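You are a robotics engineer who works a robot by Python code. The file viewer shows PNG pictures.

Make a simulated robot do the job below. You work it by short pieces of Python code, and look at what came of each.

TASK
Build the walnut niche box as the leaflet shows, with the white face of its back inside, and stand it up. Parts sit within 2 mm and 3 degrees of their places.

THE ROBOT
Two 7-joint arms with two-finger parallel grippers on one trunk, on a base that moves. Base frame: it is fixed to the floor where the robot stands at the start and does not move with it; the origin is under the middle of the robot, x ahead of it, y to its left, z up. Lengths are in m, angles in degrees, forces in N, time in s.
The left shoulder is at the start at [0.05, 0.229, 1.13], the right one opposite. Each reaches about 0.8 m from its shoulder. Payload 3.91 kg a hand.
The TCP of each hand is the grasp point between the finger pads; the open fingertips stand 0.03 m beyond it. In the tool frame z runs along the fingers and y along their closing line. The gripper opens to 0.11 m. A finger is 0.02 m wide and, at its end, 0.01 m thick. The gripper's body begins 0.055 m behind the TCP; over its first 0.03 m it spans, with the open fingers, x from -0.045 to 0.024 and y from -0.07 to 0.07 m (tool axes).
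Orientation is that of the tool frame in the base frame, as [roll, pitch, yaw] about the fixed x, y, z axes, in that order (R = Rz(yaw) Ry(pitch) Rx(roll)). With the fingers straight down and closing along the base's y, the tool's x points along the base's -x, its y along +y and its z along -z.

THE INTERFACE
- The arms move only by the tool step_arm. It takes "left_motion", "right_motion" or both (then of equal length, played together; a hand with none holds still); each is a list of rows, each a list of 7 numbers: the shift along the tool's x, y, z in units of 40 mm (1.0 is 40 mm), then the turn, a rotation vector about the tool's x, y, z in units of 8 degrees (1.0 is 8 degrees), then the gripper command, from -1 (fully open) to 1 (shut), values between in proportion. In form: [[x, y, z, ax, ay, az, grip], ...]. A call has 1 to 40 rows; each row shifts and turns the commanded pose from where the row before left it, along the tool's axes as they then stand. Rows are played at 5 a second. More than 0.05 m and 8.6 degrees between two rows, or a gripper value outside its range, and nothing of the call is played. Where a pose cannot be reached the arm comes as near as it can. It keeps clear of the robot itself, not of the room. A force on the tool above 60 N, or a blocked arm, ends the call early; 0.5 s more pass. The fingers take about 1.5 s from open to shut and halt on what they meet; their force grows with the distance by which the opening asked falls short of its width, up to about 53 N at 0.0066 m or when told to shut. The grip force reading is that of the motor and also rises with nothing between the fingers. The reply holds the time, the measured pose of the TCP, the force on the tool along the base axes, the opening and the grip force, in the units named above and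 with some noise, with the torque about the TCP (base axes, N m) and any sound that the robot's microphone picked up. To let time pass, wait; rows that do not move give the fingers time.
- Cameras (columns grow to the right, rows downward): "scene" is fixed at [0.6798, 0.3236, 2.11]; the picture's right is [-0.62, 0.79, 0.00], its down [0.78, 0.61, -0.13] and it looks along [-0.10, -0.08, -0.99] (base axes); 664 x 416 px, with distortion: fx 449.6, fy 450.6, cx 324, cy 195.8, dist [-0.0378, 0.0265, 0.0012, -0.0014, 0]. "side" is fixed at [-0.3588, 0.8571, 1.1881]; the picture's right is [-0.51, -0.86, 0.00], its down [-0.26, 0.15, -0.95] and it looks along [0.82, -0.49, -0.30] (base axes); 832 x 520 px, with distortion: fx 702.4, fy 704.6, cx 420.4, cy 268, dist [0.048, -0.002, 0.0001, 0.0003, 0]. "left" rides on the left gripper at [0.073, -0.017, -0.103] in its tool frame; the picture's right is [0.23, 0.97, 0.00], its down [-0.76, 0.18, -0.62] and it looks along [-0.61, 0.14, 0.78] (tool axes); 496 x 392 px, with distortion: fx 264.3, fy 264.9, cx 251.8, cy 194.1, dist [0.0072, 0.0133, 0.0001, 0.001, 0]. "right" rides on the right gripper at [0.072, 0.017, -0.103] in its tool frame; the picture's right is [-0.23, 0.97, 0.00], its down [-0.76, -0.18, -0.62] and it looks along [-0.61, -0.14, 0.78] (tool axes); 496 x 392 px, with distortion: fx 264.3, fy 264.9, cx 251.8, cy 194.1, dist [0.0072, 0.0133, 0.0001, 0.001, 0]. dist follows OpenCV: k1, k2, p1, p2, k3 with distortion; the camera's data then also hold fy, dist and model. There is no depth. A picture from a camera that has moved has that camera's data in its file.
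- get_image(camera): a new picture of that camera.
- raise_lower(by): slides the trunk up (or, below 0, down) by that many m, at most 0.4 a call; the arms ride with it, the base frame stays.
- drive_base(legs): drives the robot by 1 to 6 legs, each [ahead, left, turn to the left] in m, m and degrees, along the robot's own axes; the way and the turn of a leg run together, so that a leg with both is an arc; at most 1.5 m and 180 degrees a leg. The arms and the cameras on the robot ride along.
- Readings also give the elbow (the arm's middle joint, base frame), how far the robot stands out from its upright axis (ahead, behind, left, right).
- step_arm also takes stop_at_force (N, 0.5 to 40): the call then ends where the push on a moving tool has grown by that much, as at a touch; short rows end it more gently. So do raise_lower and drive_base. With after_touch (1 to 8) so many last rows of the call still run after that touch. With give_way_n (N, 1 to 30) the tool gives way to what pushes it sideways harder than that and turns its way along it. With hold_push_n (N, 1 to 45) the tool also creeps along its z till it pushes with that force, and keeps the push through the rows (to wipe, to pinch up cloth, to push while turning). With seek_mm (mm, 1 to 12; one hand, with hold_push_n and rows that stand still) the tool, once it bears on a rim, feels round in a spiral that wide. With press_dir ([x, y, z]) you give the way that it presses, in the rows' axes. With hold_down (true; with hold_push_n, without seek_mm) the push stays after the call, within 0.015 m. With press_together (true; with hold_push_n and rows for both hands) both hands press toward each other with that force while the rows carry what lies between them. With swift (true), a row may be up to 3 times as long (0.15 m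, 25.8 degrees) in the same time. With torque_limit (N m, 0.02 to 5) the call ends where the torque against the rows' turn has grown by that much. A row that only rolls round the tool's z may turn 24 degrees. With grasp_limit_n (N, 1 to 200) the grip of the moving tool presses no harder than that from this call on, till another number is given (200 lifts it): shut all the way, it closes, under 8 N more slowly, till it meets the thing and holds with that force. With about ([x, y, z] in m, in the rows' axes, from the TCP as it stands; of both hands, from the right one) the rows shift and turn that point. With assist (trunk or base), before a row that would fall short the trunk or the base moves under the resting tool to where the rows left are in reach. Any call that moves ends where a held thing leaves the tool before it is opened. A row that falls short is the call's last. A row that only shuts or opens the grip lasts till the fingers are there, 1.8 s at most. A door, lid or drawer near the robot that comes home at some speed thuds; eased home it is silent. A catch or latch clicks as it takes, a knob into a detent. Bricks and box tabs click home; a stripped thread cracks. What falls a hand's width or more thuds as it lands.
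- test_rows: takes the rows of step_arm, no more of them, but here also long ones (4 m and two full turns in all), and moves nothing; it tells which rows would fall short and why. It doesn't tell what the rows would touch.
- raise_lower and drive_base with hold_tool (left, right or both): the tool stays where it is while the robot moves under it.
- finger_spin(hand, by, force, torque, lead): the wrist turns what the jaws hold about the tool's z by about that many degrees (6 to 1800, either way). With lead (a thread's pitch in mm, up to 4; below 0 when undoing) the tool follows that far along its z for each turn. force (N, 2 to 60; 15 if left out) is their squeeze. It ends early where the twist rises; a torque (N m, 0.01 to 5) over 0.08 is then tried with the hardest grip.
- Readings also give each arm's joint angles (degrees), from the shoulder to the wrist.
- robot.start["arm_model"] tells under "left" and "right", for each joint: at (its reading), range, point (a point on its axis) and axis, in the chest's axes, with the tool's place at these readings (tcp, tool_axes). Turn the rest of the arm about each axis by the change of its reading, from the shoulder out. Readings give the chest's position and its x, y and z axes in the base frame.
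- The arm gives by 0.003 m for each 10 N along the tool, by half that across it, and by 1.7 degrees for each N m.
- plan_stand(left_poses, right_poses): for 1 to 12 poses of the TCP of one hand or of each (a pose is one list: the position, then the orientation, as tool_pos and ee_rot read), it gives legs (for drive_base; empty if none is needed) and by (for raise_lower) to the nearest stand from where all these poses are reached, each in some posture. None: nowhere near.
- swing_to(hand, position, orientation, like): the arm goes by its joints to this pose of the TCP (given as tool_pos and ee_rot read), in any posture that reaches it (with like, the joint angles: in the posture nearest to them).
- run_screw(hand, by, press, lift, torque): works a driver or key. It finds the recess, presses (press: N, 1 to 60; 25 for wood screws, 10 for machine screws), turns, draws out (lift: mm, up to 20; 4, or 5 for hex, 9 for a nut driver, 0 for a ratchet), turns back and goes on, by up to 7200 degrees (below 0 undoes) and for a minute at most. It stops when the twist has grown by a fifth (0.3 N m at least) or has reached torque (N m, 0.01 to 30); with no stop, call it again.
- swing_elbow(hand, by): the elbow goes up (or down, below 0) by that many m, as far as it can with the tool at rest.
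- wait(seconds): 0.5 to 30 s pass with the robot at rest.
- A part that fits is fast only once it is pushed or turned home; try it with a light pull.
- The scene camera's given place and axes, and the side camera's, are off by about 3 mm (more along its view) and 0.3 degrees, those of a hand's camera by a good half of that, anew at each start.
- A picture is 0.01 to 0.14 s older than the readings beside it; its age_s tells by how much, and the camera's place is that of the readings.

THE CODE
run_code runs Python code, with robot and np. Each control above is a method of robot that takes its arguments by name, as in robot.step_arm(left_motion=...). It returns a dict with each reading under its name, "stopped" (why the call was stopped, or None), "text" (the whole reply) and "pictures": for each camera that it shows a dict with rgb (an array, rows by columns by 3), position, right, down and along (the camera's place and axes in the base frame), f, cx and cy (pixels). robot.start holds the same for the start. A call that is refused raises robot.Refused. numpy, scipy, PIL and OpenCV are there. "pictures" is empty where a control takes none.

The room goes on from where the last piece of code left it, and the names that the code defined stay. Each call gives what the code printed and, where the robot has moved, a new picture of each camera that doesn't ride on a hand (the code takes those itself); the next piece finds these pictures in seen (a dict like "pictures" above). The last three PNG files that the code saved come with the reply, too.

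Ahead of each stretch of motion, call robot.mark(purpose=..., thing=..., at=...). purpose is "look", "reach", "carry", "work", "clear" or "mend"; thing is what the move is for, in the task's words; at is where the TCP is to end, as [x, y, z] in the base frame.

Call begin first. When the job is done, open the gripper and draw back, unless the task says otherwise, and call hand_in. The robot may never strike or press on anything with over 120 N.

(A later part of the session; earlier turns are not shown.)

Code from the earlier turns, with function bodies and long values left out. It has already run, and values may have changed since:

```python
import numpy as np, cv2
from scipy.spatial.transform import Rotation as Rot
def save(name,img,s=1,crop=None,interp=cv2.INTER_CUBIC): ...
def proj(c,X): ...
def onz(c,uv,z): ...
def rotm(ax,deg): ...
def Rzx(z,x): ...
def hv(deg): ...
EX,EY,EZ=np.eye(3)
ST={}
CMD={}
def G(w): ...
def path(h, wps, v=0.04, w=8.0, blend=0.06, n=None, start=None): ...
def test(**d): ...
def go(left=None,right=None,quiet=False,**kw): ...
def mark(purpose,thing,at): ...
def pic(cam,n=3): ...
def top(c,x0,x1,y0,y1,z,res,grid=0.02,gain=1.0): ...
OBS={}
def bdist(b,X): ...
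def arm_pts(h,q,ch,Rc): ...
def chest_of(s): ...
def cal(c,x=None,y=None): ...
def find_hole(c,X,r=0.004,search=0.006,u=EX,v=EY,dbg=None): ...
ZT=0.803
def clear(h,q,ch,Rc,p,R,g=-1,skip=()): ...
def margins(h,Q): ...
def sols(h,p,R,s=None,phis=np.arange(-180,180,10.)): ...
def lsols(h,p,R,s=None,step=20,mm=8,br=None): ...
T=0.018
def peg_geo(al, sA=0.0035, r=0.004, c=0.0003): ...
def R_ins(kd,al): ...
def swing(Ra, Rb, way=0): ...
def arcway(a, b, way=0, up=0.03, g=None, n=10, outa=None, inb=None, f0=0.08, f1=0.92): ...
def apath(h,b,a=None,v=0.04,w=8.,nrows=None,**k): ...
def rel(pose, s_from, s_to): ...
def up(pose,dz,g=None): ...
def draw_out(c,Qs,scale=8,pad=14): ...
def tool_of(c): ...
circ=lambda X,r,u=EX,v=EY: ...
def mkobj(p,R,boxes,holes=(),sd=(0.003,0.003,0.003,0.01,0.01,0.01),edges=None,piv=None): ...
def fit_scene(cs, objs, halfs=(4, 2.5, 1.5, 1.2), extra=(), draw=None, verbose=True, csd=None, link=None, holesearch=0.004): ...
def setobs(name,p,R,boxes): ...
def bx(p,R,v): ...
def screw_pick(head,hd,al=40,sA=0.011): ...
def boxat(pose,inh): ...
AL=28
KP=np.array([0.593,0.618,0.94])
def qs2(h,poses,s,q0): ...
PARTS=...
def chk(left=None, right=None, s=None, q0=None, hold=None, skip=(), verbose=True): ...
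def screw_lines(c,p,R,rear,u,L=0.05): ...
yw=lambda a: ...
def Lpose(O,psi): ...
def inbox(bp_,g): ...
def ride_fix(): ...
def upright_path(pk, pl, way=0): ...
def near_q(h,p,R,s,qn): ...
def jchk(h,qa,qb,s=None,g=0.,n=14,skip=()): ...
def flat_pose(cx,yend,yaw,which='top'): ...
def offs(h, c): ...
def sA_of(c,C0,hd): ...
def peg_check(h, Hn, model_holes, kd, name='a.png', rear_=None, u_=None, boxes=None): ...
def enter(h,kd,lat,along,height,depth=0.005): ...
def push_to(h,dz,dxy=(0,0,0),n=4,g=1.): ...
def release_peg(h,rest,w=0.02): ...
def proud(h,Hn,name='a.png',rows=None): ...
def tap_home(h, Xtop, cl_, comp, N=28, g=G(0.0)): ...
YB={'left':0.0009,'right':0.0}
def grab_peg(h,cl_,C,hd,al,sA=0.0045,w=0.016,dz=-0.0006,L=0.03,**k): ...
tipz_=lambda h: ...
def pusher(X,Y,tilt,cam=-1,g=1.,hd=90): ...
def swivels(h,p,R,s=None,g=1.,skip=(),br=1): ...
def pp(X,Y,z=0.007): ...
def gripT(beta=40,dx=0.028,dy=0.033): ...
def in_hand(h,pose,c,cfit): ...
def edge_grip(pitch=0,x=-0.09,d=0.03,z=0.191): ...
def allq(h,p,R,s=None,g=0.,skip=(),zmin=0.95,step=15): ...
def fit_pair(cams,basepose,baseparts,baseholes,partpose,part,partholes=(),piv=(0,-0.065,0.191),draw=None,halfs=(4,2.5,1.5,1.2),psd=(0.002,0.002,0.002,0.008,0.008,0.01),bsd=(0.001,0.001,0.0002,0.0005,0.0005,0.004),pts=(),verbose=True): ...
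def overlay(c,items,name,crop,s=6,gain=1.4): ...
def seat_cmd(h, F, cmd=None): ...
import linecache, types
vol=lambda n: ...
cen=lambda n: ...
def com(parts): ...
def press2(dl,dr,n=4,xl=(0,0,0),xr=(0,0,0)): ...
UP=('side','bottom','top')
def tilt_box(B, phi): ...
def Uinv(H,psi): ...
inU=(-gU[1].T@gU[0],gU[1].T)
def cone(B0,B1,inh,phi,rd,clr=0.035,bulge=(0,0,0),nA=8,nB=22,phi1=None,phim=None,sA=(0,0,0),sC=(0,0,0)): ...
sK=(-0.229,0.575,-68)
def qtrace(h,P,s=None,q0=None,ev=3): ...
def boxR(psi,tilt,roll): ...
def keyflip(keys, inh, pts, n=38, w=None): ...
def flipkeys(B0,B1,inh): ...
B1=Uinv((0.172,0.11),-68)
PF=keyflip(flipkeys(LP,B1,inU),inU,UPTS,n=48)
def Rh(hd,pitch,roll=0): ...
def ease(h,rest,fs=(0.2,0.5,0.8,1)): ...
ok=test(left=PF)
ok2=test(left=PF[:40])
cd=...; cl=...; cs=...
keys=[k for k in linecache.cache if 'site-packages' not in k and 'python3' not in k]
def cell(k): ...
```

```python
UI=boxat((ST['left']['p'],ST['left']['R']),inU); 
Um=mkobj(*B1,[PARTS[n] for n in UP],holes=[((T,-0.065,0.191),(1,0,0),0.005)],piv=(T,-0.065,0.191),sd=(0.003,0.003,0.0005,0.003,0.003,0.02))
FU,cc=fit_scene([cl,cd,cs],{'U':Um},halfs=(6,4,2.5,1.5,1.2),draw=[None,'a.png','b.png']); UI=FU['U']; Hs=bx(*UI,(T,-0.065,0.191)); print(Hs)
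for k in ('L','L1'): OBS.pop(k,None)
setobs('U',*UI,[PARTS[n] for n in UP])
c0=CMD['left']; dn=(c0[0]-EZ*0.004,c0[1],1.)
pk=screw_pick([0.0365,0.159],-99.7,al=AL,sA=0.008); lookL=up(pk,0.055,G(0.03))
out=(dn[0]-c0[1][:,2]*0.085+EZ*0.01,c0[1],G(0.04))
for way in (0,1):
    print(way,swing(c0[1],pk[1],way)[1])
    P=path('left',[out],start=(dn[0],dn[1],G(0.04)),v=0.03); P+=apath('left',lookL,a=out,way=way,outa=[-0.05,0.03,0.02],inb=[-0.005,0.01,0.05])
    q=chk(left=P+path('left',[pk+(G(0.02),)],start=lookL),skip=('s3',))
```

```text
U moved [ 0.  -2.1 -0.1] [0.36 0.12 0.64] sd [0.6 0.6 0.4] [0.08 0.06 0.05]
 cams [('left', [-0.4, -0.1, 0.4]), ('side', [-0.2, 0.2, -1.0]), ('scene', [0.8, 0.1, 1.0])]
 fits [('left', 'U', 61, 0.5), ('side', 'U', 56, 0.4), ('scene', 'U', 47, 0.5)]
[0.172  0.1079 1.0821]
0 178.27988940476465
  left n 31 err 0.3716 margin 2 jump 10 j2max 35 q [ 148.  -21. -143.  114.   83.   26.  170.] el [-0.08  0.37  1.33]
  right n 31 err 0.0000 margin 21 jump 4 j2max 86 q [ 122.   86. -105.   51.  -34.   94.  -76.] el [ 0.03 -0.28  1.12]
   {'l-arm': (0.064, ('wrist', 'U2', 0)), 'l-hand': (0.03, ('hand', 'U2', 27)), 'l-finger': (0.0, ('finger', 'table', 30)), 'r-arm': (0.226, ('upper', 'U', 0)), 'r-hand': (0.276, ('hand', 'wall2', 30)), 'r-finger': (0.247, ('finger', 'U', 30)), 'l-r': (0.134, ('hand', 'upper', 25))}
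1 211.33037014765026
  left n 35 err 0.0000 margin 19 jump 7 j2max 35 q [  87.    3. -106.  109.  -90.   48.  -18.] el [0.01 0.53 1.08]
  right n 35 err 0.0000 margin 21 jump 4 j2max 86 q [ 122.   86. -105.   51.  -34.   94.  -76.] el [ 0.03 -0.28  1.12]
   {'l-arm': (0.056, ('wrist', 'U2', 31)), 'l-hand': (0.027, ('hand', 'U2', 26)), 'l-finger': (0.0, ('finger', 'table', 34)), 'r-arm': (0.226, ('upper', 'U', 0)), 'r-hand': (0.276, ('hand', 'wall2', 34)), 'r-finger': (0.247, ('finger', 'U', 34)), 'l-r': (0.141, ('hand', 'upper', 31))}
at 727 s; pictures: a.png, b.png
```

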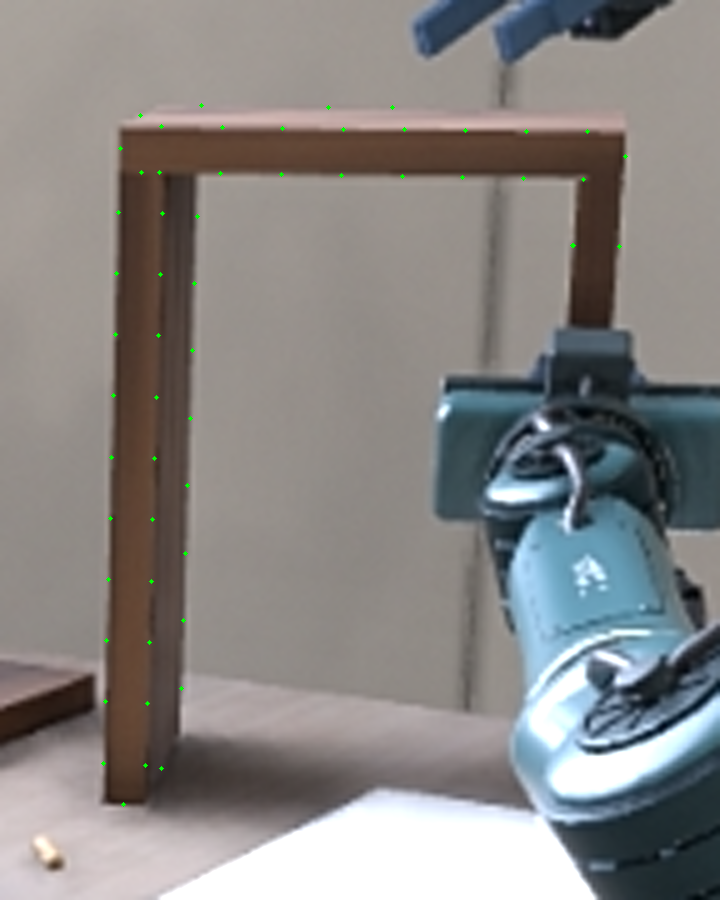

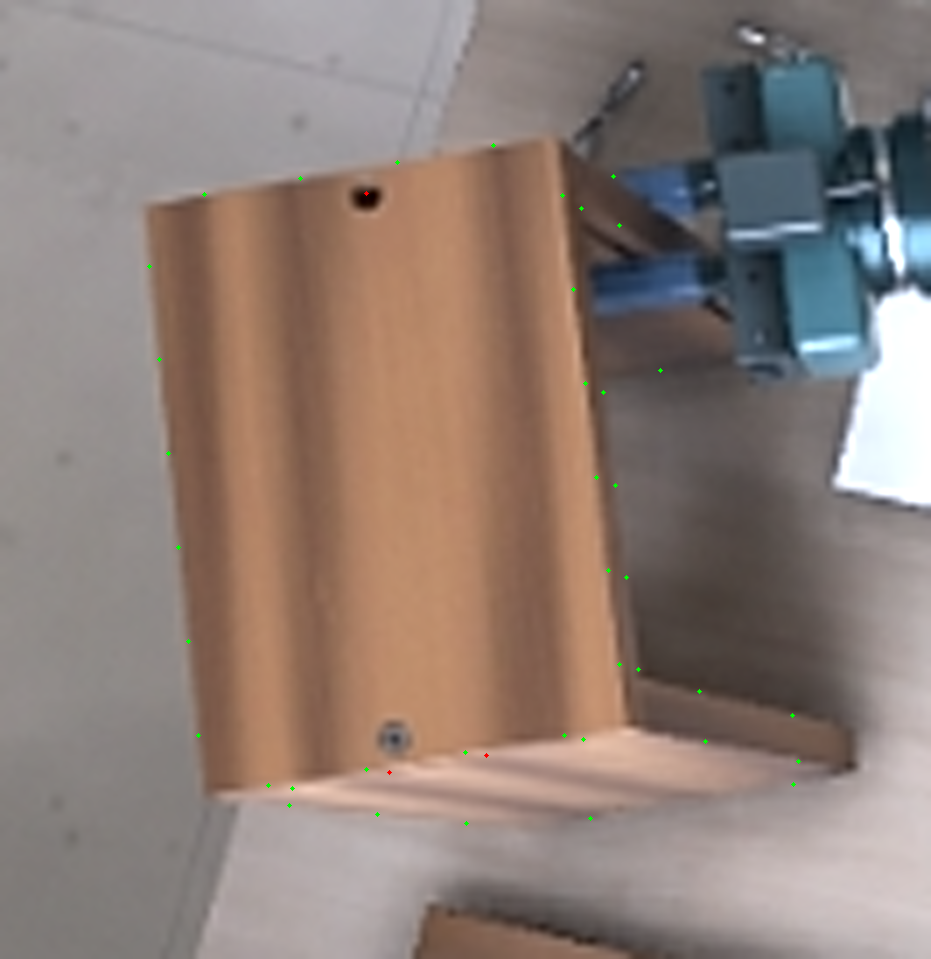

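```python
P0=[(c0[0]-EZ*0.0025,c0[1],1.),dn,(dn[0],dn[1],G(0.034)),(dn[0]-c0[1][:,2]*0.003,dn[1],G(0.04))]
out=(dn[0]-c0[1][:,2]*0.085+EZ*0.01,c0[1],G(0.04))
w=[out]+arcway(out,lookL,way=1,outa=[-0.05,0.03,0.02],inb=[-0.012,0.01,0.05])
P=P0+path('left',w,start=P0[-1],v=0.03,w=8.3,blend=0.02)
q=chk(left=P,skip=('s3',))
if test(left=P):
    mark('clear','box',out[0]); go(left=P[:7],quiet=True) if False else None
    mark('reach','screw',pk[0]); r=go(left=P+[P[-1]]*2)
    cl=pic('left',4); save('a.png',cl['rgb'],2); save('b.png',top(cal(cl),0.0,0.07,0.095,0.175,ZT+0.0045,0.00007,grid=0.005,gain=1.2))
```

```text
left n 34 err 0.0000 margin 19 jump 8 j2max 36 q [  96.    3. -103.  111.  -80.   49.  -18.] el [0.01 0.53 1.13]
  right n 34 err 0.0000 margin 21 jump 4 j2max 86 q [ 122.   86. -105.   51.  -34.   94.  -76.] el [ 0.03 -0.28  1.12]
   {'l-arm': (0.05, ('wrist', 'U2', 2)), 'l-hand': (0.017, ('hand', 'U2', 0)), 'l-finger': (-0.008, ('finger', 'U2', 1)), 'r-arm': (0.226, ('upper', 'U', 0)), 'r-hand': (0.276, ('hand', 'wall2', 33)), 'r-finger': (0.247, ('finger', 'U', 33)), 'l-r': (0.141, ('hand', 'upper', 33))}
test(34 rows): every row is in reach
t 735.3 stopped None chest [-0.2448  0.1898  1.0989] head 21.0 {'left_mean force': [0.02, -0.11, -0.12], 'right_mean force': [-0.15, 0.0, -0.08], "left joints allow a turn about the tool's z of": [150.0, -270.0], 'stops so far': 2}
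  left p [0.0342 0.1571 0.888 ] z [-0.083 -0.464 -0.882] x [-0.145 -0.87   0.471] err mm [-1.8  0.8  1.6] deg [-0.1  0.3  0.1]
     F [ 0.6 -0.4  0. ] M [ 0.    0.01 -0.01] w 0.0301 gf 0.0 q [ 103.    2. -109.  111.  -73.   41.  -21.] el [0.007 0.522 1.166]
at 735 s; pictures: scene, side, a.png, b.png
```

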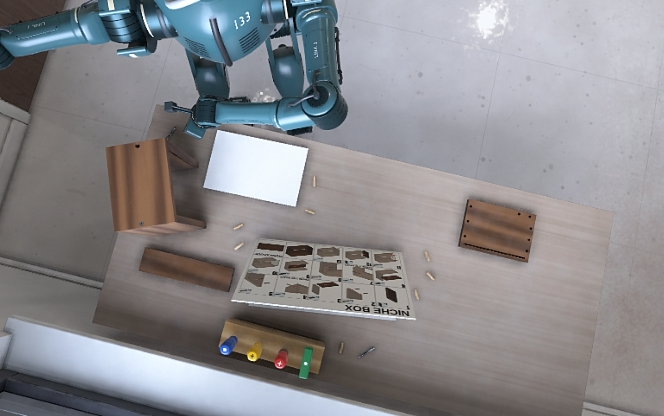

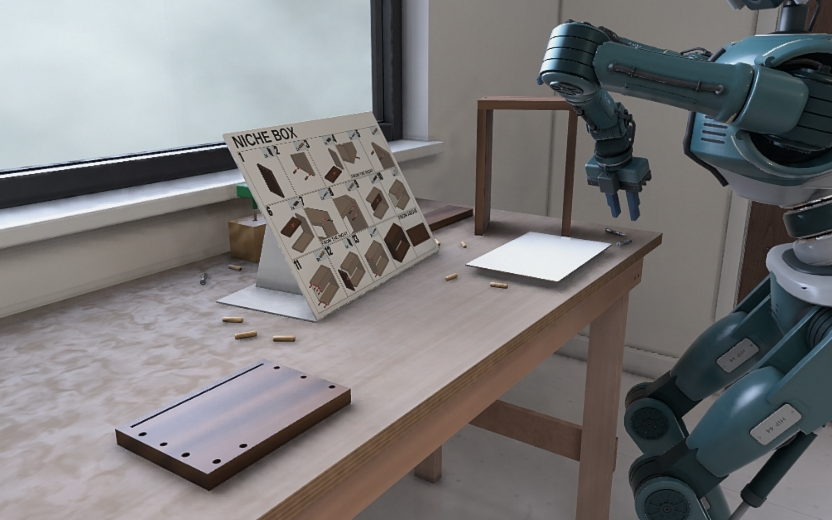

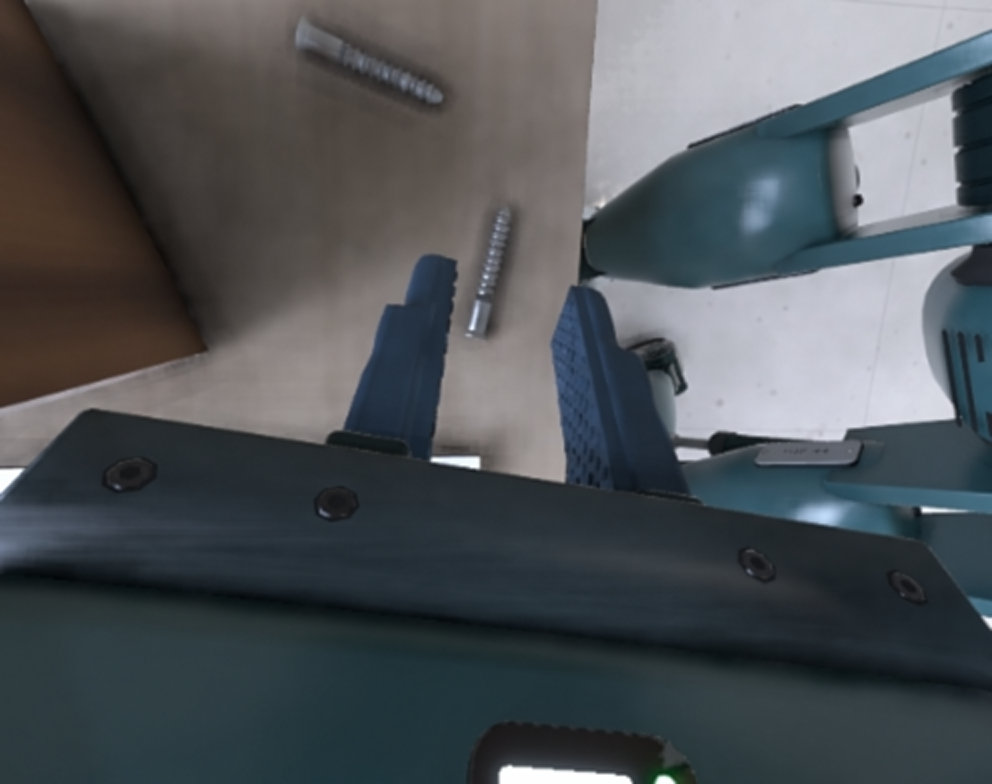

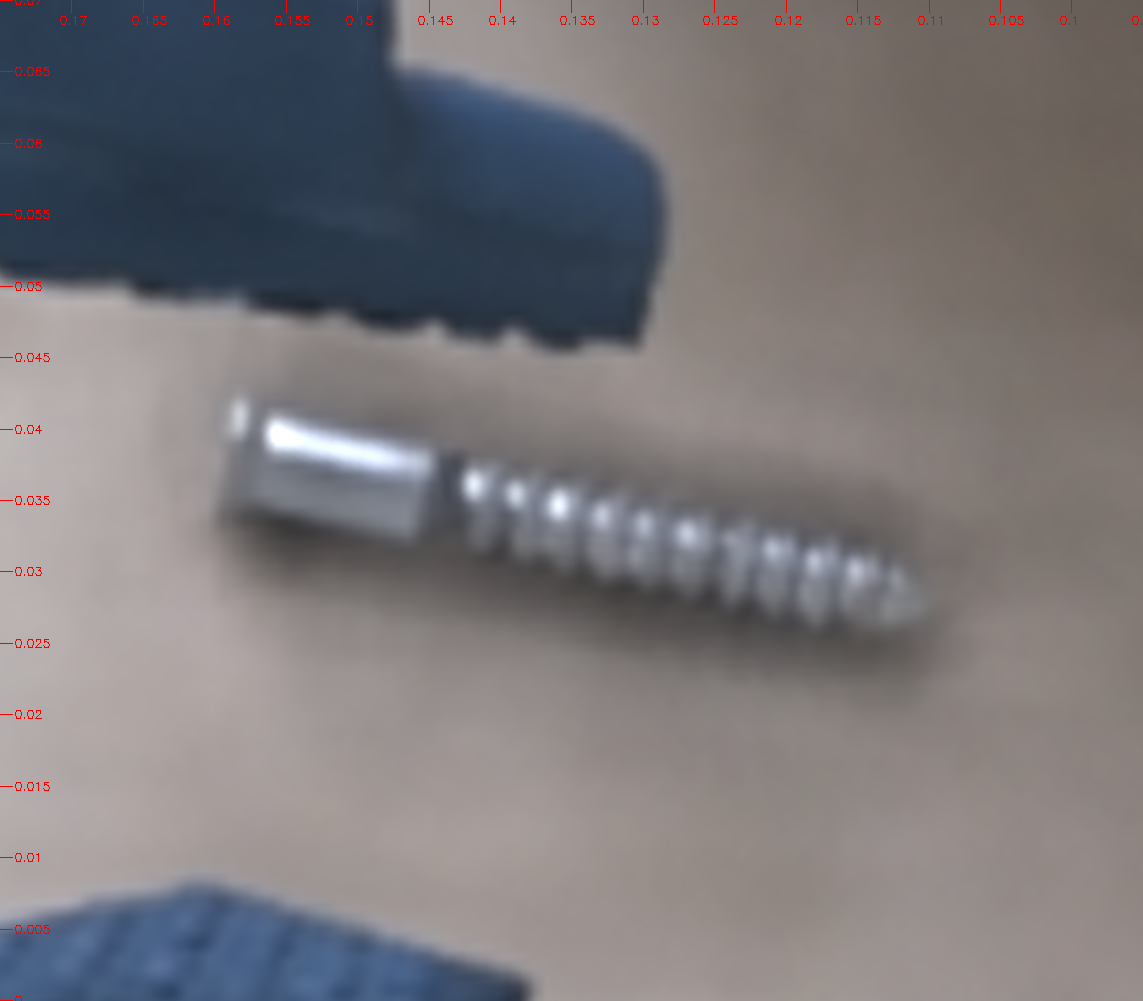

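```python
c=cal(cl); print('s2',onz(c,np.array([[300,34],[443,98]])/2-0.25,ZT+0.004))
def grab_screw(h,cl_,head,hd,sA=0.008):
    p,R=screw_pick(np.array([head[0],head[1],0])+offs(h,cl_),hd,al=AL,sA=sA); p=p-R[:,1]*YB[h]+EZ*(offs(h,cl_)[2]-0.0003)
    P=path(h,[(p+EZ*0.016,R,G(0.022)),(p+EZ*0.0015,R,G(0.018))],v=0.016,blend=0.01)+[(p,R,G(0.015))]+[(p,R,1.)]*3
    mark('reach','screw',p); r=go(**{h:P},quiet=True)
    print('grab F',ST[h]['F'].round(1),'w',ST[h]['w'],'corner z %.4f'%((ST[h]['p']+ST[h]['R']@[-0.01,0,0.03])[2]-ZT),r['stopped']); return r
print(offs('left',cl))
r=grab_screw('left',cl,(0.0379,0.15925),-101.7)
cl=pic('left',4); c=cal(cl); tp,tR=tool_of(c); rearS,uS=peg_geo(AL,sA=0.008,r=0.0046,c=0.); tipS=rearS+0.05*uS
save('a.png',draw_out(c,screw_lines(c,tp,tR,rearS,uS),scale=8,pad=25))
```

```text
s2 [[0.0999 0.0584 0.8043]
 [0.0516 0.0744 0.8043]]
[-0.0001 -0.0014 -0.0006]
grab F [ 0.5 -0.3  0.3] w 0.0055 corner z 0.0004 None
at 738 s; pictures: scene, side, a.png
```

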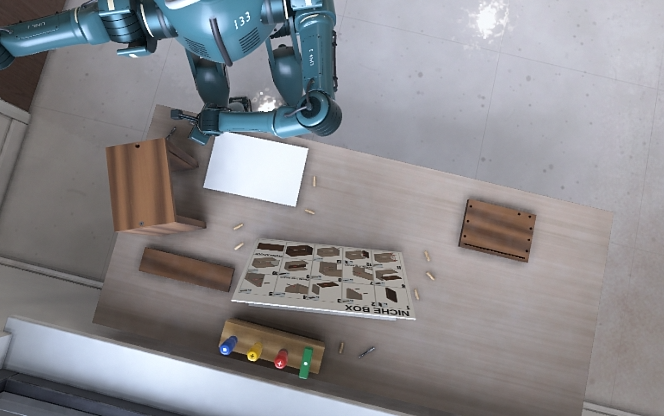

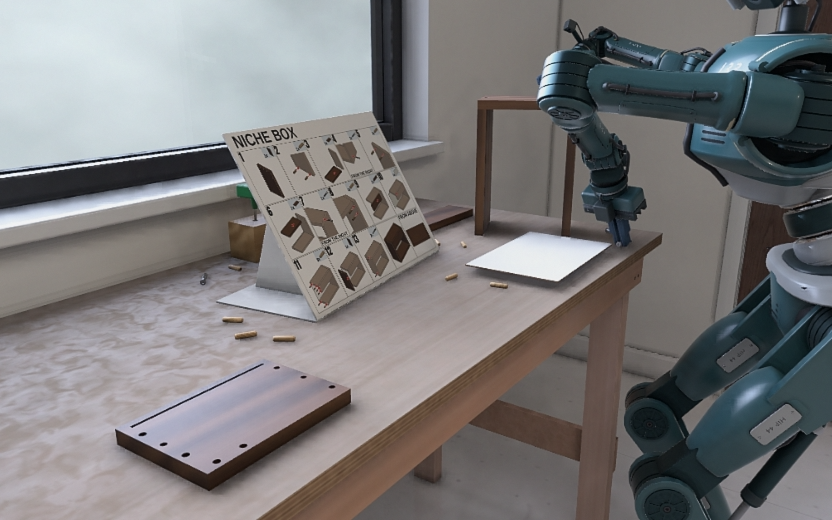

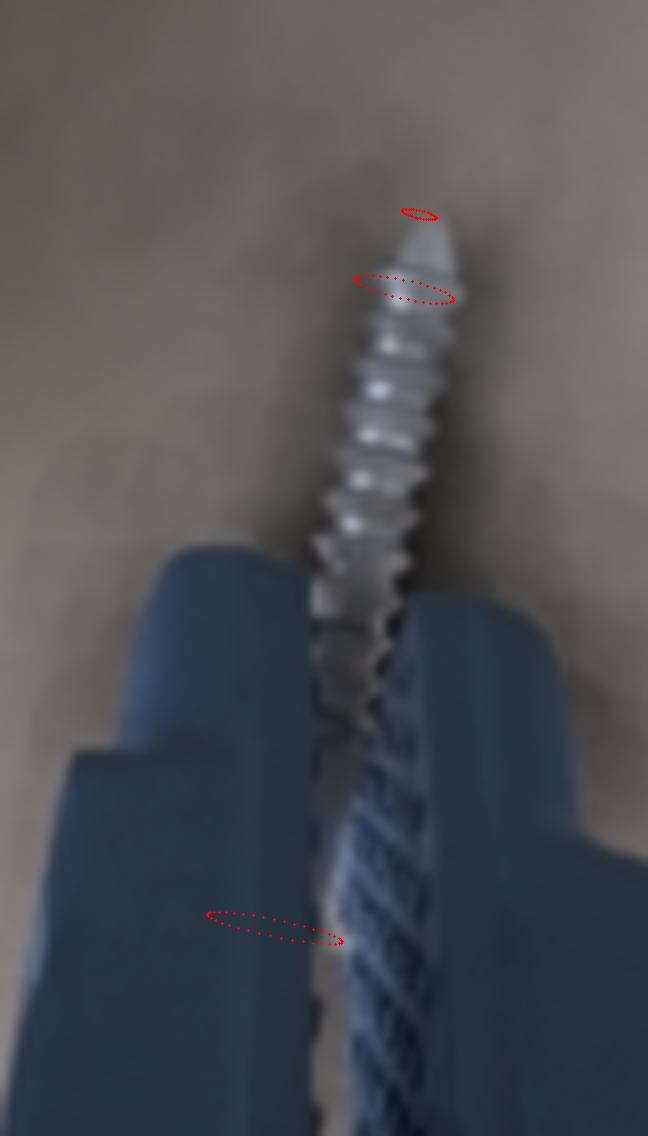

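```python
tipS=tipS+[0,0.0009,0]
cs=pic('scene'); cd=pic('side')
Um=mkobj(*UI,[PARTS[n] for n in UP],holes=[((T,-0.065,0.191),(1,0,0),0.005)],piv=(T,-0.065,0.191),sd=(0.002,0.002,0.0003,0.001,0.001,0.01))
B1z=Uinv(Hs,-67.4); Um['p'],Um['R']=B1z
FU,cc=fit_scene([cl,cd,cs],{'U':Um},halfs=(6,4,2.5,1.5,1.2)); UI=FU['U']; Hs=bx(*UI,(T,-0.065,0.191)); print(Hs); setobs('U',*UI,[PARTS[n] for n in UP])
c0=CMD['left']
for kd in (-65,-45,-25):
  Ri=R_ins(kd,AL); pre=(Hs+[0,0,0.012]-Ri@tipS,Ri,1.0)
  for way in (0,1):
    P=apath('left',pre,way=way,outa=[0,0.0,0.2],inb=[-0.07,0.05,0.08],f0=0.12,w=8.3)
    r_=qs2('left',P,None,ST['left']['q'])
    if r_ is None: print(kd,way,'no'); continue
    print(kd,way,round(swing(c0[1],Ri,way)[1])); q=chk(left=P,skip=('s3',)); tips=np.array([p[0]+p[1]@tipS for p in P]); print('  tip clr',[round(bdist(OBS[o],tips[:-2]).min(),3) for o in ('U','U2')])
```

```text
U moved [-1.   2.  -0.1] [-0.01  0.04 -0.04] sd [0.7 0.8 0.3] [0.05 0.04 0.07]
 cams [('left', [0.1, 0.0, 0.0]), ('side', [-0.4, -0.2, -0.2]), ('scene', [0.5, -0.3, 1.1])]
 fits [('left', 'U', 5, 0.9), ('side', 'U', 59, 0.4), ('scene', 'U', 48, 0.4)]
[0.1711 0.1099 1.0822]
-65 0 158
  left n 22 err 0.0000 margin 6 jump 8 j2max 13 q [  99.    9.  -75.  102.  -90.   43. -166.] el [-0.01  0.56  1.15]
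  right n 22 err 0.0000 margin 21 jump 4 j2max 86 q [ 122.   86. -105.   51.  -34.   94.  -75.] el [ 0.03 -0.28  1.12]
   {'l-arm': (0.05, ('wrist', 'U2', 0)), 'l-hand': (0.019, ('hand', 'U2', 4)), 'l-finger': (0.019, ('finger', 'table', 0)), 'r-arm': (0.227, ('upper', 'U', 0)), 'r-hand': (0.276, ('hand', 'wall2', 21)), 'r-finger': (0.249, ('finger', 'U', 0)), 'l-r': (0.119, ('hand', 'upper', 4))}
  tip clr [np.float64(0.032), np.float64(0.048)]
-65 1 212
  left n 29 err 0.0000 margin 23 jump 9 j2max 16 q [ 136.    7. -112.  102.   -8.   12.  139.] el [-0.08  0.52  1.32]
  right n 29 err 0.0000 margin 21 jump 4 j2max 86 q [ 122.   86. -105.   51.  -34.   94.  -75.] el [ 0.03 -0.28  1.12]
   {'l-arm': (0.05, ('wrist', 'U2', 1)), 'l-hand': (0.019, ('hand', 'U', 6)), 'l-finger': (0.019, ('finger', 'table', 0)), 'r-arm': (0.227, ('upper', 'U', 0)), 'r-hand': (0.276, ('hand', 'wall2', 28)), 'r-finger': (0.249, ('finger', 'U', 0)), 'l-r': (0.128, ('hand', 'upper', 6))}
  tip clr [np.float64(0.024), np.float64(0.033)]
-45 0 145
  left n 21 err 0.0000 margin 23 jump 6 j2max 13 q [ 115.    8.  -86.  110. -114.   44. -120.] el [-0.03  0.54  1.23]
  right n 21 err 0.0000 margin 21 jump 4 j2max 86 q [ 122.   86. -105.   51.  -34.   94.  -75.] el [ 0.03 -0.28  1.12]
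   {'l-arm': (0.05, ('wrist', 'U2', 0)), 'l-hand': (0.022, ('hand', 'U2', 4)), 'l-finger': (0.019, ('finger', 'table', 0)), 'r-arm': (0.227, ('upper', 'U', 0)), 'r-hand': (0.276, ('hand', 'wall2', 20)), 'r-finger': (0.249, ('finger', 'U', 0)), 'l-r': (0.112, ('hand', 'upper', 4))}
  tip clr [np.float64(0.032), np.float64(0.048)]
-45 1 229
  left n 31 err 0.0000 margin 9 jump 14 j2max 15 q [ 155.   -2. -120.  110.   28.   -7.  131.] el [-0.14  0.45  1.37]
  right n 31 err 0.0000 margin 21 jump 4 j2max 86 q [ 122.   86. -105.   51.  -34.   94.  -75.] el [ 0.03 -0.28  1.12]
   {'l-arm': (0.05, ('wrist', 'U2', 0)), 'l-hand': (0.021, ('hand', 'U2', 3)), 'l-finger': (0.019, ('finger', 'table', 0)), 'r-arm': (0.227, ('upper', 'U', 0)), 'r-hand': (0.276, ('hand', 'wall2', 30)), 'r-finger': (0.249, ('finger', 'U', 0)), 'l-r': (0.122, ('hand', 'upper', 10))}
  tip clr [np.float64(0.022), np.float64(0.031)]
-25 0 133
  left n 19 err 0.0000 margin 22 jump 6 j2max 9 q [ 128.   -1.  -90.  110. -120.   59.  -91.] el [-0.04  0.48  1.29]
  right n 19 err 0.0000 margin 21 jump 4 j2max 86 q [ 122.   86. -105.   51.  -34.   94.  -75.] el [ 0.03 -0.28  1.12]
   {'l-arm': (0.05, ('wrist', 'U2', 0)), 'l-hand': (0.024, ('hand', 'U2', 3)), 'l-finger': (0.019, ('finger', 'table', 0)), 'r-arm': (0.227, ('upper', 'U', 0)), 'r-hand': (0.276, ('hand', 'wall2', 18)), 'r-finger': (0.249, ('finger', 'U', 0)), 'l-r': (0.101, ('hand', 'upper', 5))}
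  tip clr [np.float64(0.032), np.float64(0.048)]
-25 1 no
at 738 s; pictures: none, as the robot has not moved
```

```python
kd=-42; Ri=R_ins(kd,AL); pre=(Hs+[0,0,0.012]-Ri@tipS,Ri,1.0)
P=[(c0[0]+EZ*0.008,c0[1],1.)]; P+=apath('left',pre,a=P[0],way=0,outa=[-0.012,0.0,0.22],inb=[-0.06,0.04,0.08],f0=0.12,w=8.3)
q=chk(left=P,skip=('s3',))
if test(left=P):
    mark('carry','screw',pre[0]); r=go(left=P+[P[-1]]*2); OBS.pop('s3',None)
    cl=pic('left',4); cs=pic('scene'); c=cal(cl); tp,tR=tool_of(c); tipw=tp+tR@tipS
    Xh,r_,ct=find_hole(c,Hs,r=0.005,search=0.005); print(Xh,r_,ct,'tip',tipw,'lat %.1f along %.1f'%((Xh-tipw)@hv(kd+90)*1e3,(Xh-tipw)@hv(kd)*1e3))
    save('a.png',draw_out(c,screw_lines(c,tp+tR@[0,0.0009,0],tR,rearS,uS)[1:]+[proj(c,circ(Xh,0.0055))],scale=12,pad=25)); save('b.png',cl['rgb'],2)
```

```text
left n 22 err 0.0000 margin 23 jump 6 j2max 11 q [ 117.    6.  -86.  111. -117.   46. -115.] el [-0.03  0.54  1.24]
  right n 22 err 0.0000 margin 21 jump 4 j2max 86 q [ 122.   86. -105.   51.  -34.   94.  -75.] el [ 0.03 -0.28  1.12]
   {'l-arm': (0.05, ('wrist', 'U2', 0)), 'l-hand': (0.026, ('hand', 'U2', 5)), 'l-finger': (0.007, ('finger', 'table', 0)), 'r-arm': (0.227, ('upper', 'U', 0)), 'r-hand': (0.276, ('hand', 'wall2', 21)), 'r-finger': (0.249, ('finger', 'U', 0)), 'l-r': (0.108, ('hand', 'upper', 5))}
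test(22 rows): every row is in reach
t 742.5 stopped None chest [-0.2449  0.1899  1.1011] head 21.0 {'left_mean force': [0.55, 0.23, -0.78], 'right_mean force': [0.2, -0.23, -0.28], "left joints allow a turn about the tool's z of": [140.0, -290.0], 'stops so far': 2}
  left p [0.1501 0.1276 1.1415] z [ 0.656 -0.59  -0.471] x [-0.351  0.314 -0.882] err mm [-0.6  0.6  0.1] deg [-0.   0.1  0.1]
     F [-0.1  0.3 -0.1] M [ 0.   -0.01 -0.01] w 0.0055 gf 52.6 q [ 121.    6.  -90.  111. -116.   42. -112.] el [-0.039  0.535  1.261]
[0.1714 0.1121 1.0822] 0.0047023725 111.21531 tip [0.1708 0.1106 1.0948] lat 1.5 along -0.5
at 743 s; pictures: scene, side, a.png, b.png
```

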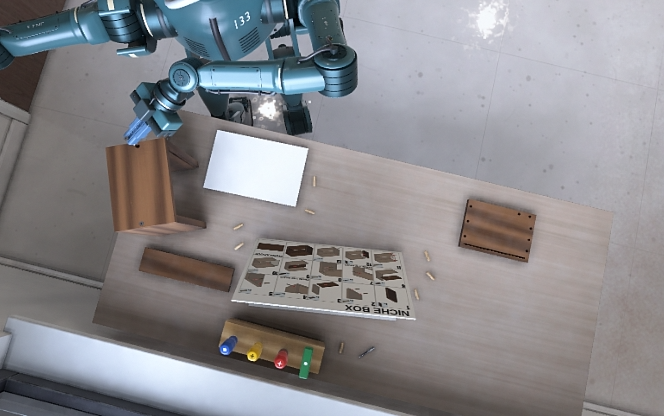

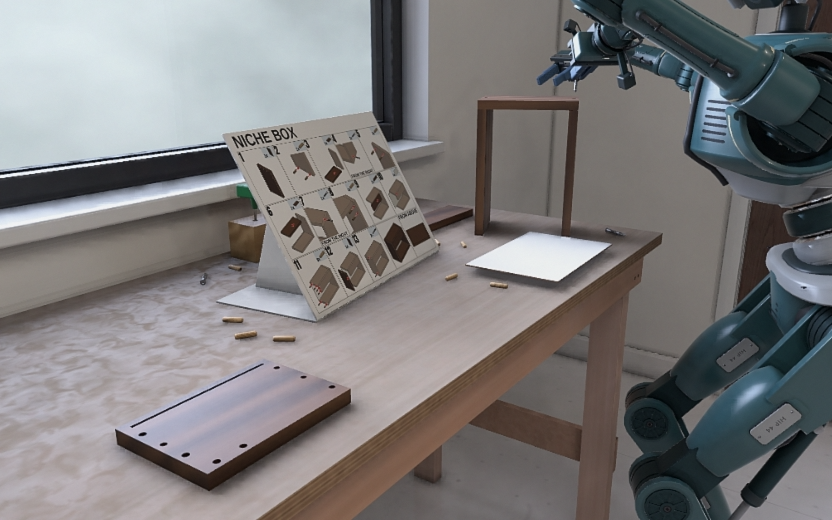

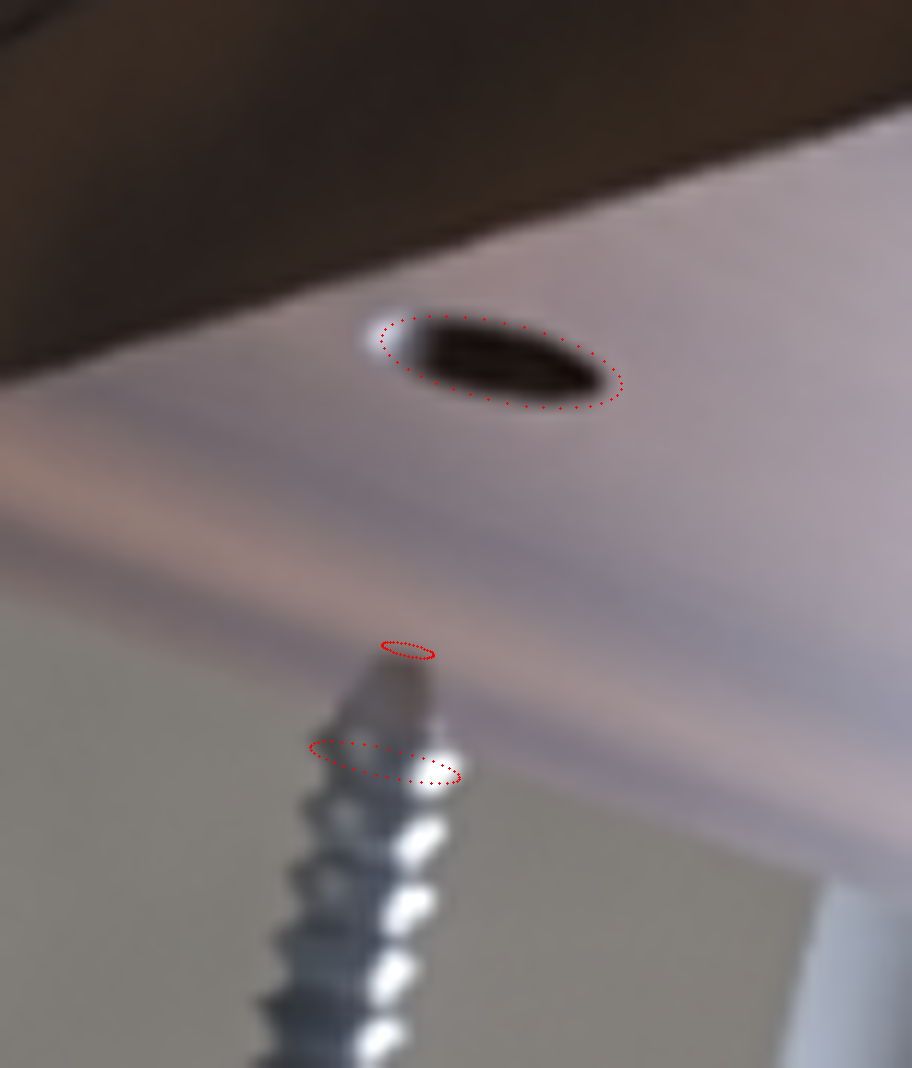

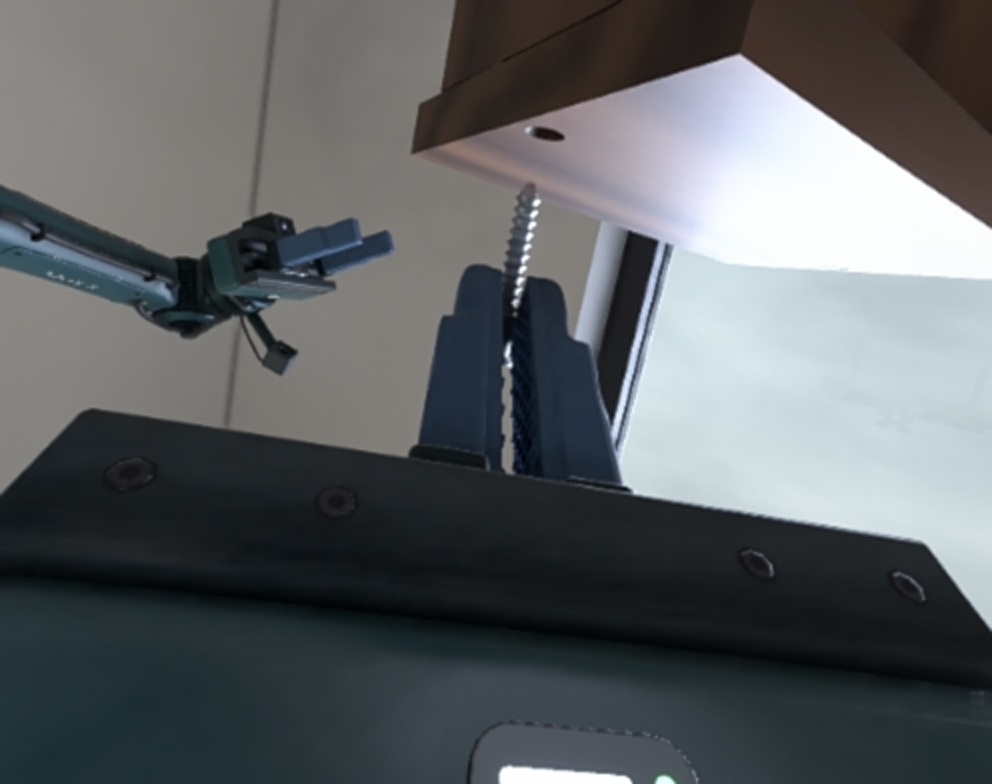

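```python
c0=CMD['left']; p0=c0[0]+hv(kd+90)*0.0007
Pi=[(p0-EZ*d_,c0[1],1.) for d_ in (0.003,0.008,0.013,0.017,0.021,0.025,0.028,0.031,0.033,0.035,0.036,0.036,0.036)]
mark('carry','screw',Pi[-1][0])
r=go(left=Pi,stop_at_force=6)
print('tip',ST['left']['p']+ST['left']['R']@tipS-Hs)
cl=pic('left'); save('a.png',cl['rgb'],5,crop=(170,40,350,220))
```

```text
t 745.3 stopped None chest [-0.2449  0.1901  1.1011] head 21.0 {'left_mean force': [-1.6, 1.67, 2.93], 'right_mean force': [0.21, 0.43, -0.33], "left joints allow a turn about the tool's z of": [130.0, -250.0], 'stops so far': 2}
  left p [0.1501 0.1266 1.1078] z [ 0.659 -0.586 -0.471] x [-0.351  0.314 -0.882] err mm [-1.  -0.9  2.4] deg [0.1 0.  0.3]
     F [0.3 2.3 2.9] M [ 0.03 -0.03  0.05] w 0.0055 gf 53.5 q [ 117.    6.  -93.  113. -124.   43. -107.] el [-0.025  0.534  1.24 ]
tip [-0.0005 -0.0002 -0.0217]
at 745 s; pictures: scene, side, a.png
```

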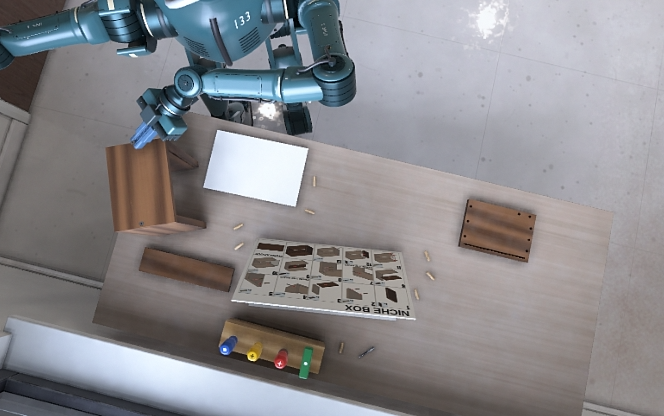

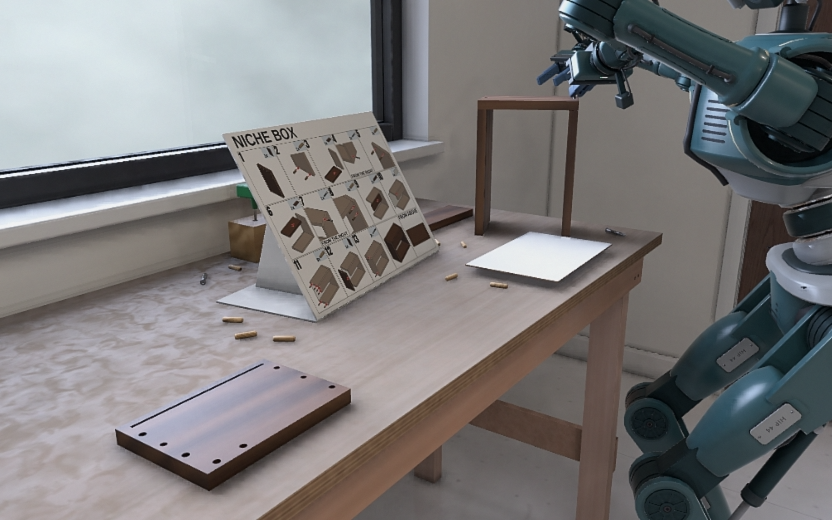

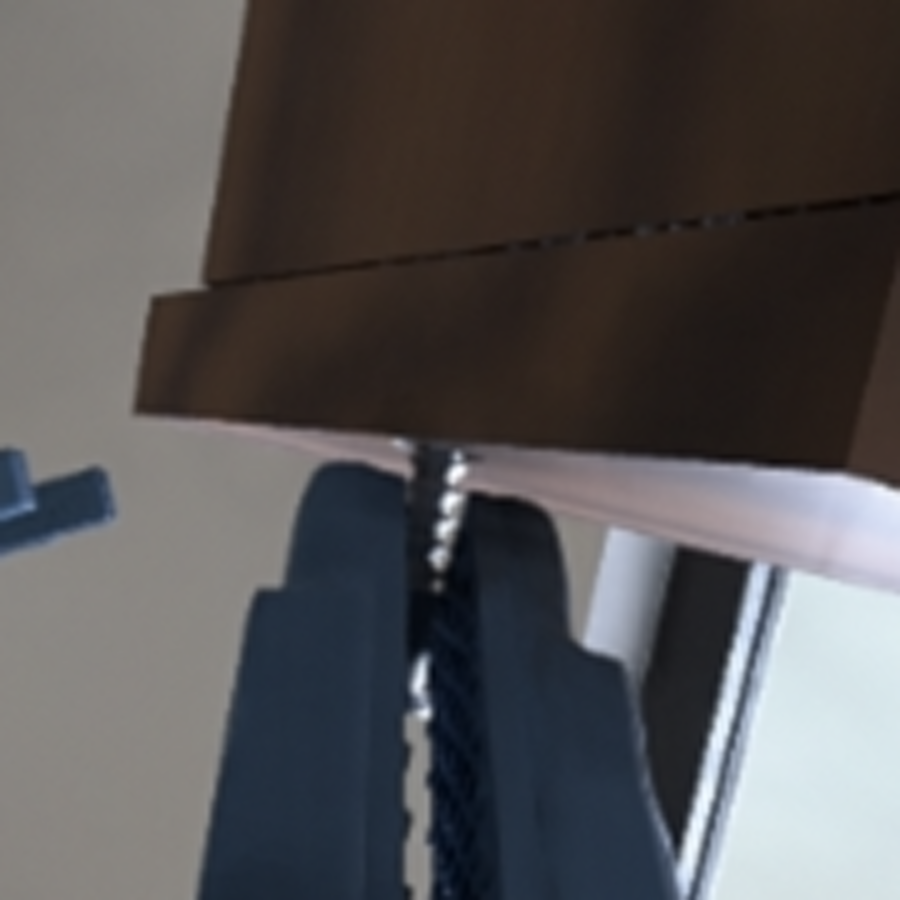

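```python
def crel(ah,lf,dz,hd,pitch,roll=0,s=None):
    ch,Rc=chest_of(s); h0=np.degrees(np.arctan2(Rc[1,0],Rc[0,0])); p=ch+Rc@np.array([ah,lf,dz])
    a=np.radians(pitch); z=hv(h0+hd)*np.cos(a)-EZ*np.sin(a); x=hv(h0+hd)*np.sin(a)+EZ*np.cos(a); return p,Rzx(z,x)@rotm(EZ,roll)
sK4=sK+(1.23,); c0=CMD['left']
car=crel(0.5,0.28,0.04,-10,72)+(G(0.09),)
P0=[(c0[0]+EZ*0.002,c0[1],G(0.026)),(c0[0]+EZ*0.004,c0[1],G(0.03))]
o1=(c0[0]+EZ*0.04-hv(kd)*0.01,c0[1],G(0.04))
for way in (0,1):
    print(way,swing(c0[1],car[1],way)[1])
PL=P0+path('left',[o1]+arcway(o1,car,way=0,outa=[-0.01,0.04,0.05],inb=[0,-0.1,0.02]),start=P0[-1],w=8.3,blend=0.02)
q1=chk(left=PL)
# at sK
l1=rel(car,None,sK4); r1=rel(CMD['right'],None,sK4); print(l1[0],r1[0])
Rk=Rzx(-EZ,-EY); lookK=(KP+EZ*0.065,Rk,G(0.09))
PK=path('left',[(np.array([0.55,0.42,1.17]),swing(l1[1],Rk)[0](0.8)),(KP+[0,-0.02,0.13],Rk,G(0.09)),lookK],start=l1,blend=0.1,v=0.045)
for camup in (1,-1):
  for pit in (8,25):
    a=np.radians(pit); gS=(np.array([-0.075,-0.035,0.191]),Rzx([-np.sin(a),-np.cos(a),0],[camup,0,0])); pS=inbox(UI,gS)
    print('camup',camup,pit,swivels('right',pS[0],pS[1],sK4,skip=('U2',))[::2])
```

```text
0 144.98669414897097
1 230.82002626047276
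  left n 23 err 0.6929 margin 2 jump 13 j2max 51 q [ 103.   51.  -67.   92.  -90.  108. -170.] el [-0.17  0.71  1.16]
  right n 23 err 0.0000 margin 22 jump 4 j2max 86 q [ 122.   86. -105.   51.  -34.   93.  -76.] el [ 0.03 -0.28  1.12]
   {'l-arm': (0.073, ('wrist', 'U', 0)), 'l-hand': (0.038, ('hand', 'U', 0)), 'l-finger': (0.002, ('finger', 'U', 0)), 'r-arm': (0.227, ('upper', 'U', 0)), 'r-hand': (0.276, ('hand', 'wall2', 22)), 'r-finger': (0.249, ('finger', 'U', 0)), 'l-r': (0.146, ('hand', 'upper', 1))}
[0.2179 0.2163 1.27  ] [-0.6187 -0.0366  1.2386]
camup 1 8 []
camup 1 25 []
camup -1 8 []
camup -1 25 []
at 745 s; pictures: none, as the robot has not moved
```

```python
PL=P0+path('left',[o1]+arcway(o1,car,way=1,outa=[-0.01,0.04,0.06],inb=[0,-0.1,0.03]),start=P0[-1],w=8.3,blend=0.02)
q1=chk(left=PL)
for camup in (1,-1):
  for pit in (8,25):
    a=np.radians(pit); gS=(np.array([-0.075,-0.035,0.191]),Rzx([-np.sin(a),-np.cos(a),0],[camup,0,0])); pS=inbox(UI,gS)
    print('camup',camup,pit,pS[0],pS[1][:,2].round(2)); lsols('right',pS[0],pS[1],sK4,step=30,mm=8)
```

```text
left n 33 err 0.0000 margin 21 jump 9 j2max 52 q [125.  52. -97.  92. -77.  94.  30.] el [-0.21  0.7   1.22]
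  right n 33 err 0.0000 margin 22 jump 4 j2max 86 q [ 122.   86. -105.   51.  -34.   93.  -76.] el [ 0.03 -0.28  1.12]
   {'l-arm': (0.073, ('wrist', 'U', 0)), 'l-hand': (0.038, ('hand', 'U', 0)), 'l-finger': (0.002, ('finger', 'U', 0)), 'r-arm': (0.227, ('upper', 'U', 0)), 'r-hand': (0.276, ('hand', 'wall2', 32)), 'r-finger': (0.249, ('finger', 'U', 0)), 'l-r': (0.146, ('hand', 'upper', 1))}
camup 1 8 [0.1595 0.1376 0.9892] [ 0.38 -0.91 -0.14]
camup 1 25 [0.1595 0.1376 0.9892] [ 0.35 -0.84 -0.42]
camup -1 8 [0.1595 0.1376 0.9892] [ 0.38 -0.91 -0.14]
camup -1 25 [0.1595 0.1376 0.9892] [ 0.35 -0.84 -0.42]
at 745 s; pictures: none, as the robot has not moved
```

```python
def bestq(h,p,R,s,skip=(),g=1.,br=None,j2max=88):
    Q=sols(h,p,R,s,np.arange(-180,180,10.)); ch,Rc=chest_of(s); out=[]
    for q,m in zip(Q,margins(h,Q) if len(Q) else []):
        if m<4 or q[1]>j2max or q[0]<10 or q[2]>0 or (br and np.sign(q[5])!=br): continue
        ua,fa,wr=arm_pts(h,q[:7],ch,Rc); dt=np.linalg.norm((np.vstack([ua[4:],fa,wr])-ch)[:,:2],axis=1).min()
        cl_=clear(h,q[:7],ch,Rc,p,R,g,skip)['arm']
        if dt>0.2 and cl_[0]>0.01: out.append((min(m,25)+100*min(cl_[0],0.05),int(m),q[:7].round(0).astype(int).tolist(),cl_[0],round(float(dt),2)))
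    return max(out)[1:] if out else None
def steady(pit,camup,x=-0.075,B=None):
    a=np.radians(pit); return inbox(B or UI,(np.array([x,-0.035,0.191]),Rzx([-np.sin(a),-np.cos(a),0],[camup,0,0])))
for s in [(-0.229,0.55,-55,1.23),(-0.229,0.52,-50,1.23),(-0.229,0.5,-45,1.23),(-0.229,0.46,-45,1.23),(-0.229,0.48,-35,1.23),(-0.27,0.5,-50,1.23),(-0.229,0.52,-58,1.23)]:
    print(s,'key',bestq('left',Hs+EZ*0.16,yw(-100),s,br=1),bestq('left',Hs+EZ*0.125,yw(-100),s,br=1))
    for pit in (8,28):
        print('      R',pit,[bestq('right',*steady(pit,cu),s,skip=('U2',),br=1) for cu in (1,-1)])
```

```text
(-0.229, 0.55, -55, 1.23) key (17, [121, -2, -127, 33, -43, 98, -17], 0.245, 0.31) (20, [117, 2, -119, 41, -52, 94, -12], 0.21, 0.33)
      R 8 [(14, [52, -8, -83, 69, 148, 88, 93], 0.064, 0.28), (14, [52, -8, -83, 69, 148, 88, -87], 0.064, 0.28)]
      R 28 [(11, [86, -11, -115, 73, -148, 84, 115], 0.035, 0.31), (11, [86, -11, -115, 73, -148, 84, -65], 0.035, 0.31)]
(-0.229, 0.52, -50, 1.23) key (18, [122, -3, -124, 38, -44, 96, -16], 0.245, 0.31) (21, [121, -1, -125, 45, -44, 90, -14], 0.21, 0.32)
      R 8 [(17, [45, -6, -77, 75, 140, 92, 87], 0.064, 0.28), (17, [45, -6, -77, 75, 140, 92, -93], 0.064, 0.28)]
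      R 28 [(15, [87, -8, -116, 80, -147, 91, 119], 0.035, 0.32), (15, [87, -8, -116, 80, -147, 91, -61], 0.035, 0.32)]
(-0.229, 0.5, -45, 1.23) key (16, [122, -6, -121, 37, -45, 97, -17], 0.245, 0.3) (20, [117, -2, -113, 45, -54, 94, -12], 0.21, 0.31)
      R 8 [(18, [38, -4, -69, 80, 131, 93, 82], 0.064, 0.27), (18, [38, -4, -69, 80, 131, 93, -98], 0.064, 0.27)]
      R 28 [(18, [88, -4, -116, 85, -145, 96, 123], 0.035, 0.32), (18, [88, -4, -116, 85, -145, 96, -57], 0.035, 0.32)]
(-0.229, 0.46, -45, 1.23) key (24, [128, 3, -122, 57, -44, 91, -12], 0.245, 0.32) (25, [122, 7, -114, 62, -53, 90, -7], 0.21, 0.33)
      R 8 [(14, [37, -8, -72, 80, 130, 98, 83], 0.064, 0.26), (14, [37, -8, -72, 80, 130, 98, -97], 0.064, 0.26)]
      R 28 [(13, [87, -9, -116, 85, -143, 100, 126], 0.035, 0.31), (13, [87, -9, -116, 85, -143, 100, -54], 0.035, 0.31)]
(-0.229, 0.48, -35, 1.23) key None (7, [109, -16, -90, 30, -76, 103, -18], 0.21, 0.28)
      R 8 [(19, [23, -3, -52, 89, 115, 90, 74], 0.064, 0.25), (19, [23, -3, -52, 89, 115, 90, -106], 0.064, 0.25)]
      R 28 [(17, [96, 0, -125, 95, -134, 98, 137], 0.035, 0.34), (17, [96, 0, -125, 95, -134, 98, -43], 0.035, 0.34)]
(-0.27, 0.5, -50, 1.23) key (18, [123, 1, -128, 40, -42, 95, -21], 0.245, 0.32) (22, [119, 6, -120, 47, -52, 93, -16], 0.21, 0.33)
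      R 8 [(8, [52, -14, -84, 62, 149, 92, 95], 0.064, 0.26), (8, [52, -14, -84, 62, 149, 92, -85], 0.064, 0.26)]
      R 28 [(8, [80, -14, -108, 67, -153, 91, 111], 0.035, 0.29), (8, [80, -14, -108, 67, -153, 91, -69], 0.035, 0.29)]
(-0.229, 0.52, -58, 1.23) key (21, [126, 12, -122, 55, -49, 94, -8], 0.245, 0.34) (24, [124, 14, -123, 61, -50, 89, -6], 0.21, 0.35)
      R 8 [(8, [51, -14, -86, 67, 148, 90, 93], 0.064, 0.26), (8, [51, -14, -86, 67, 148, 90, -87], 0.064, 0.26)]
      R 28 [(7, [80, -15, -108, 71, -156, 89, 109], 0.035, 0.29), (7, [80, -15, -108, 71, -156, 89, -71], 0.035, 0.29)]
at 745 s; pictures: none, as the robot has not moved
```

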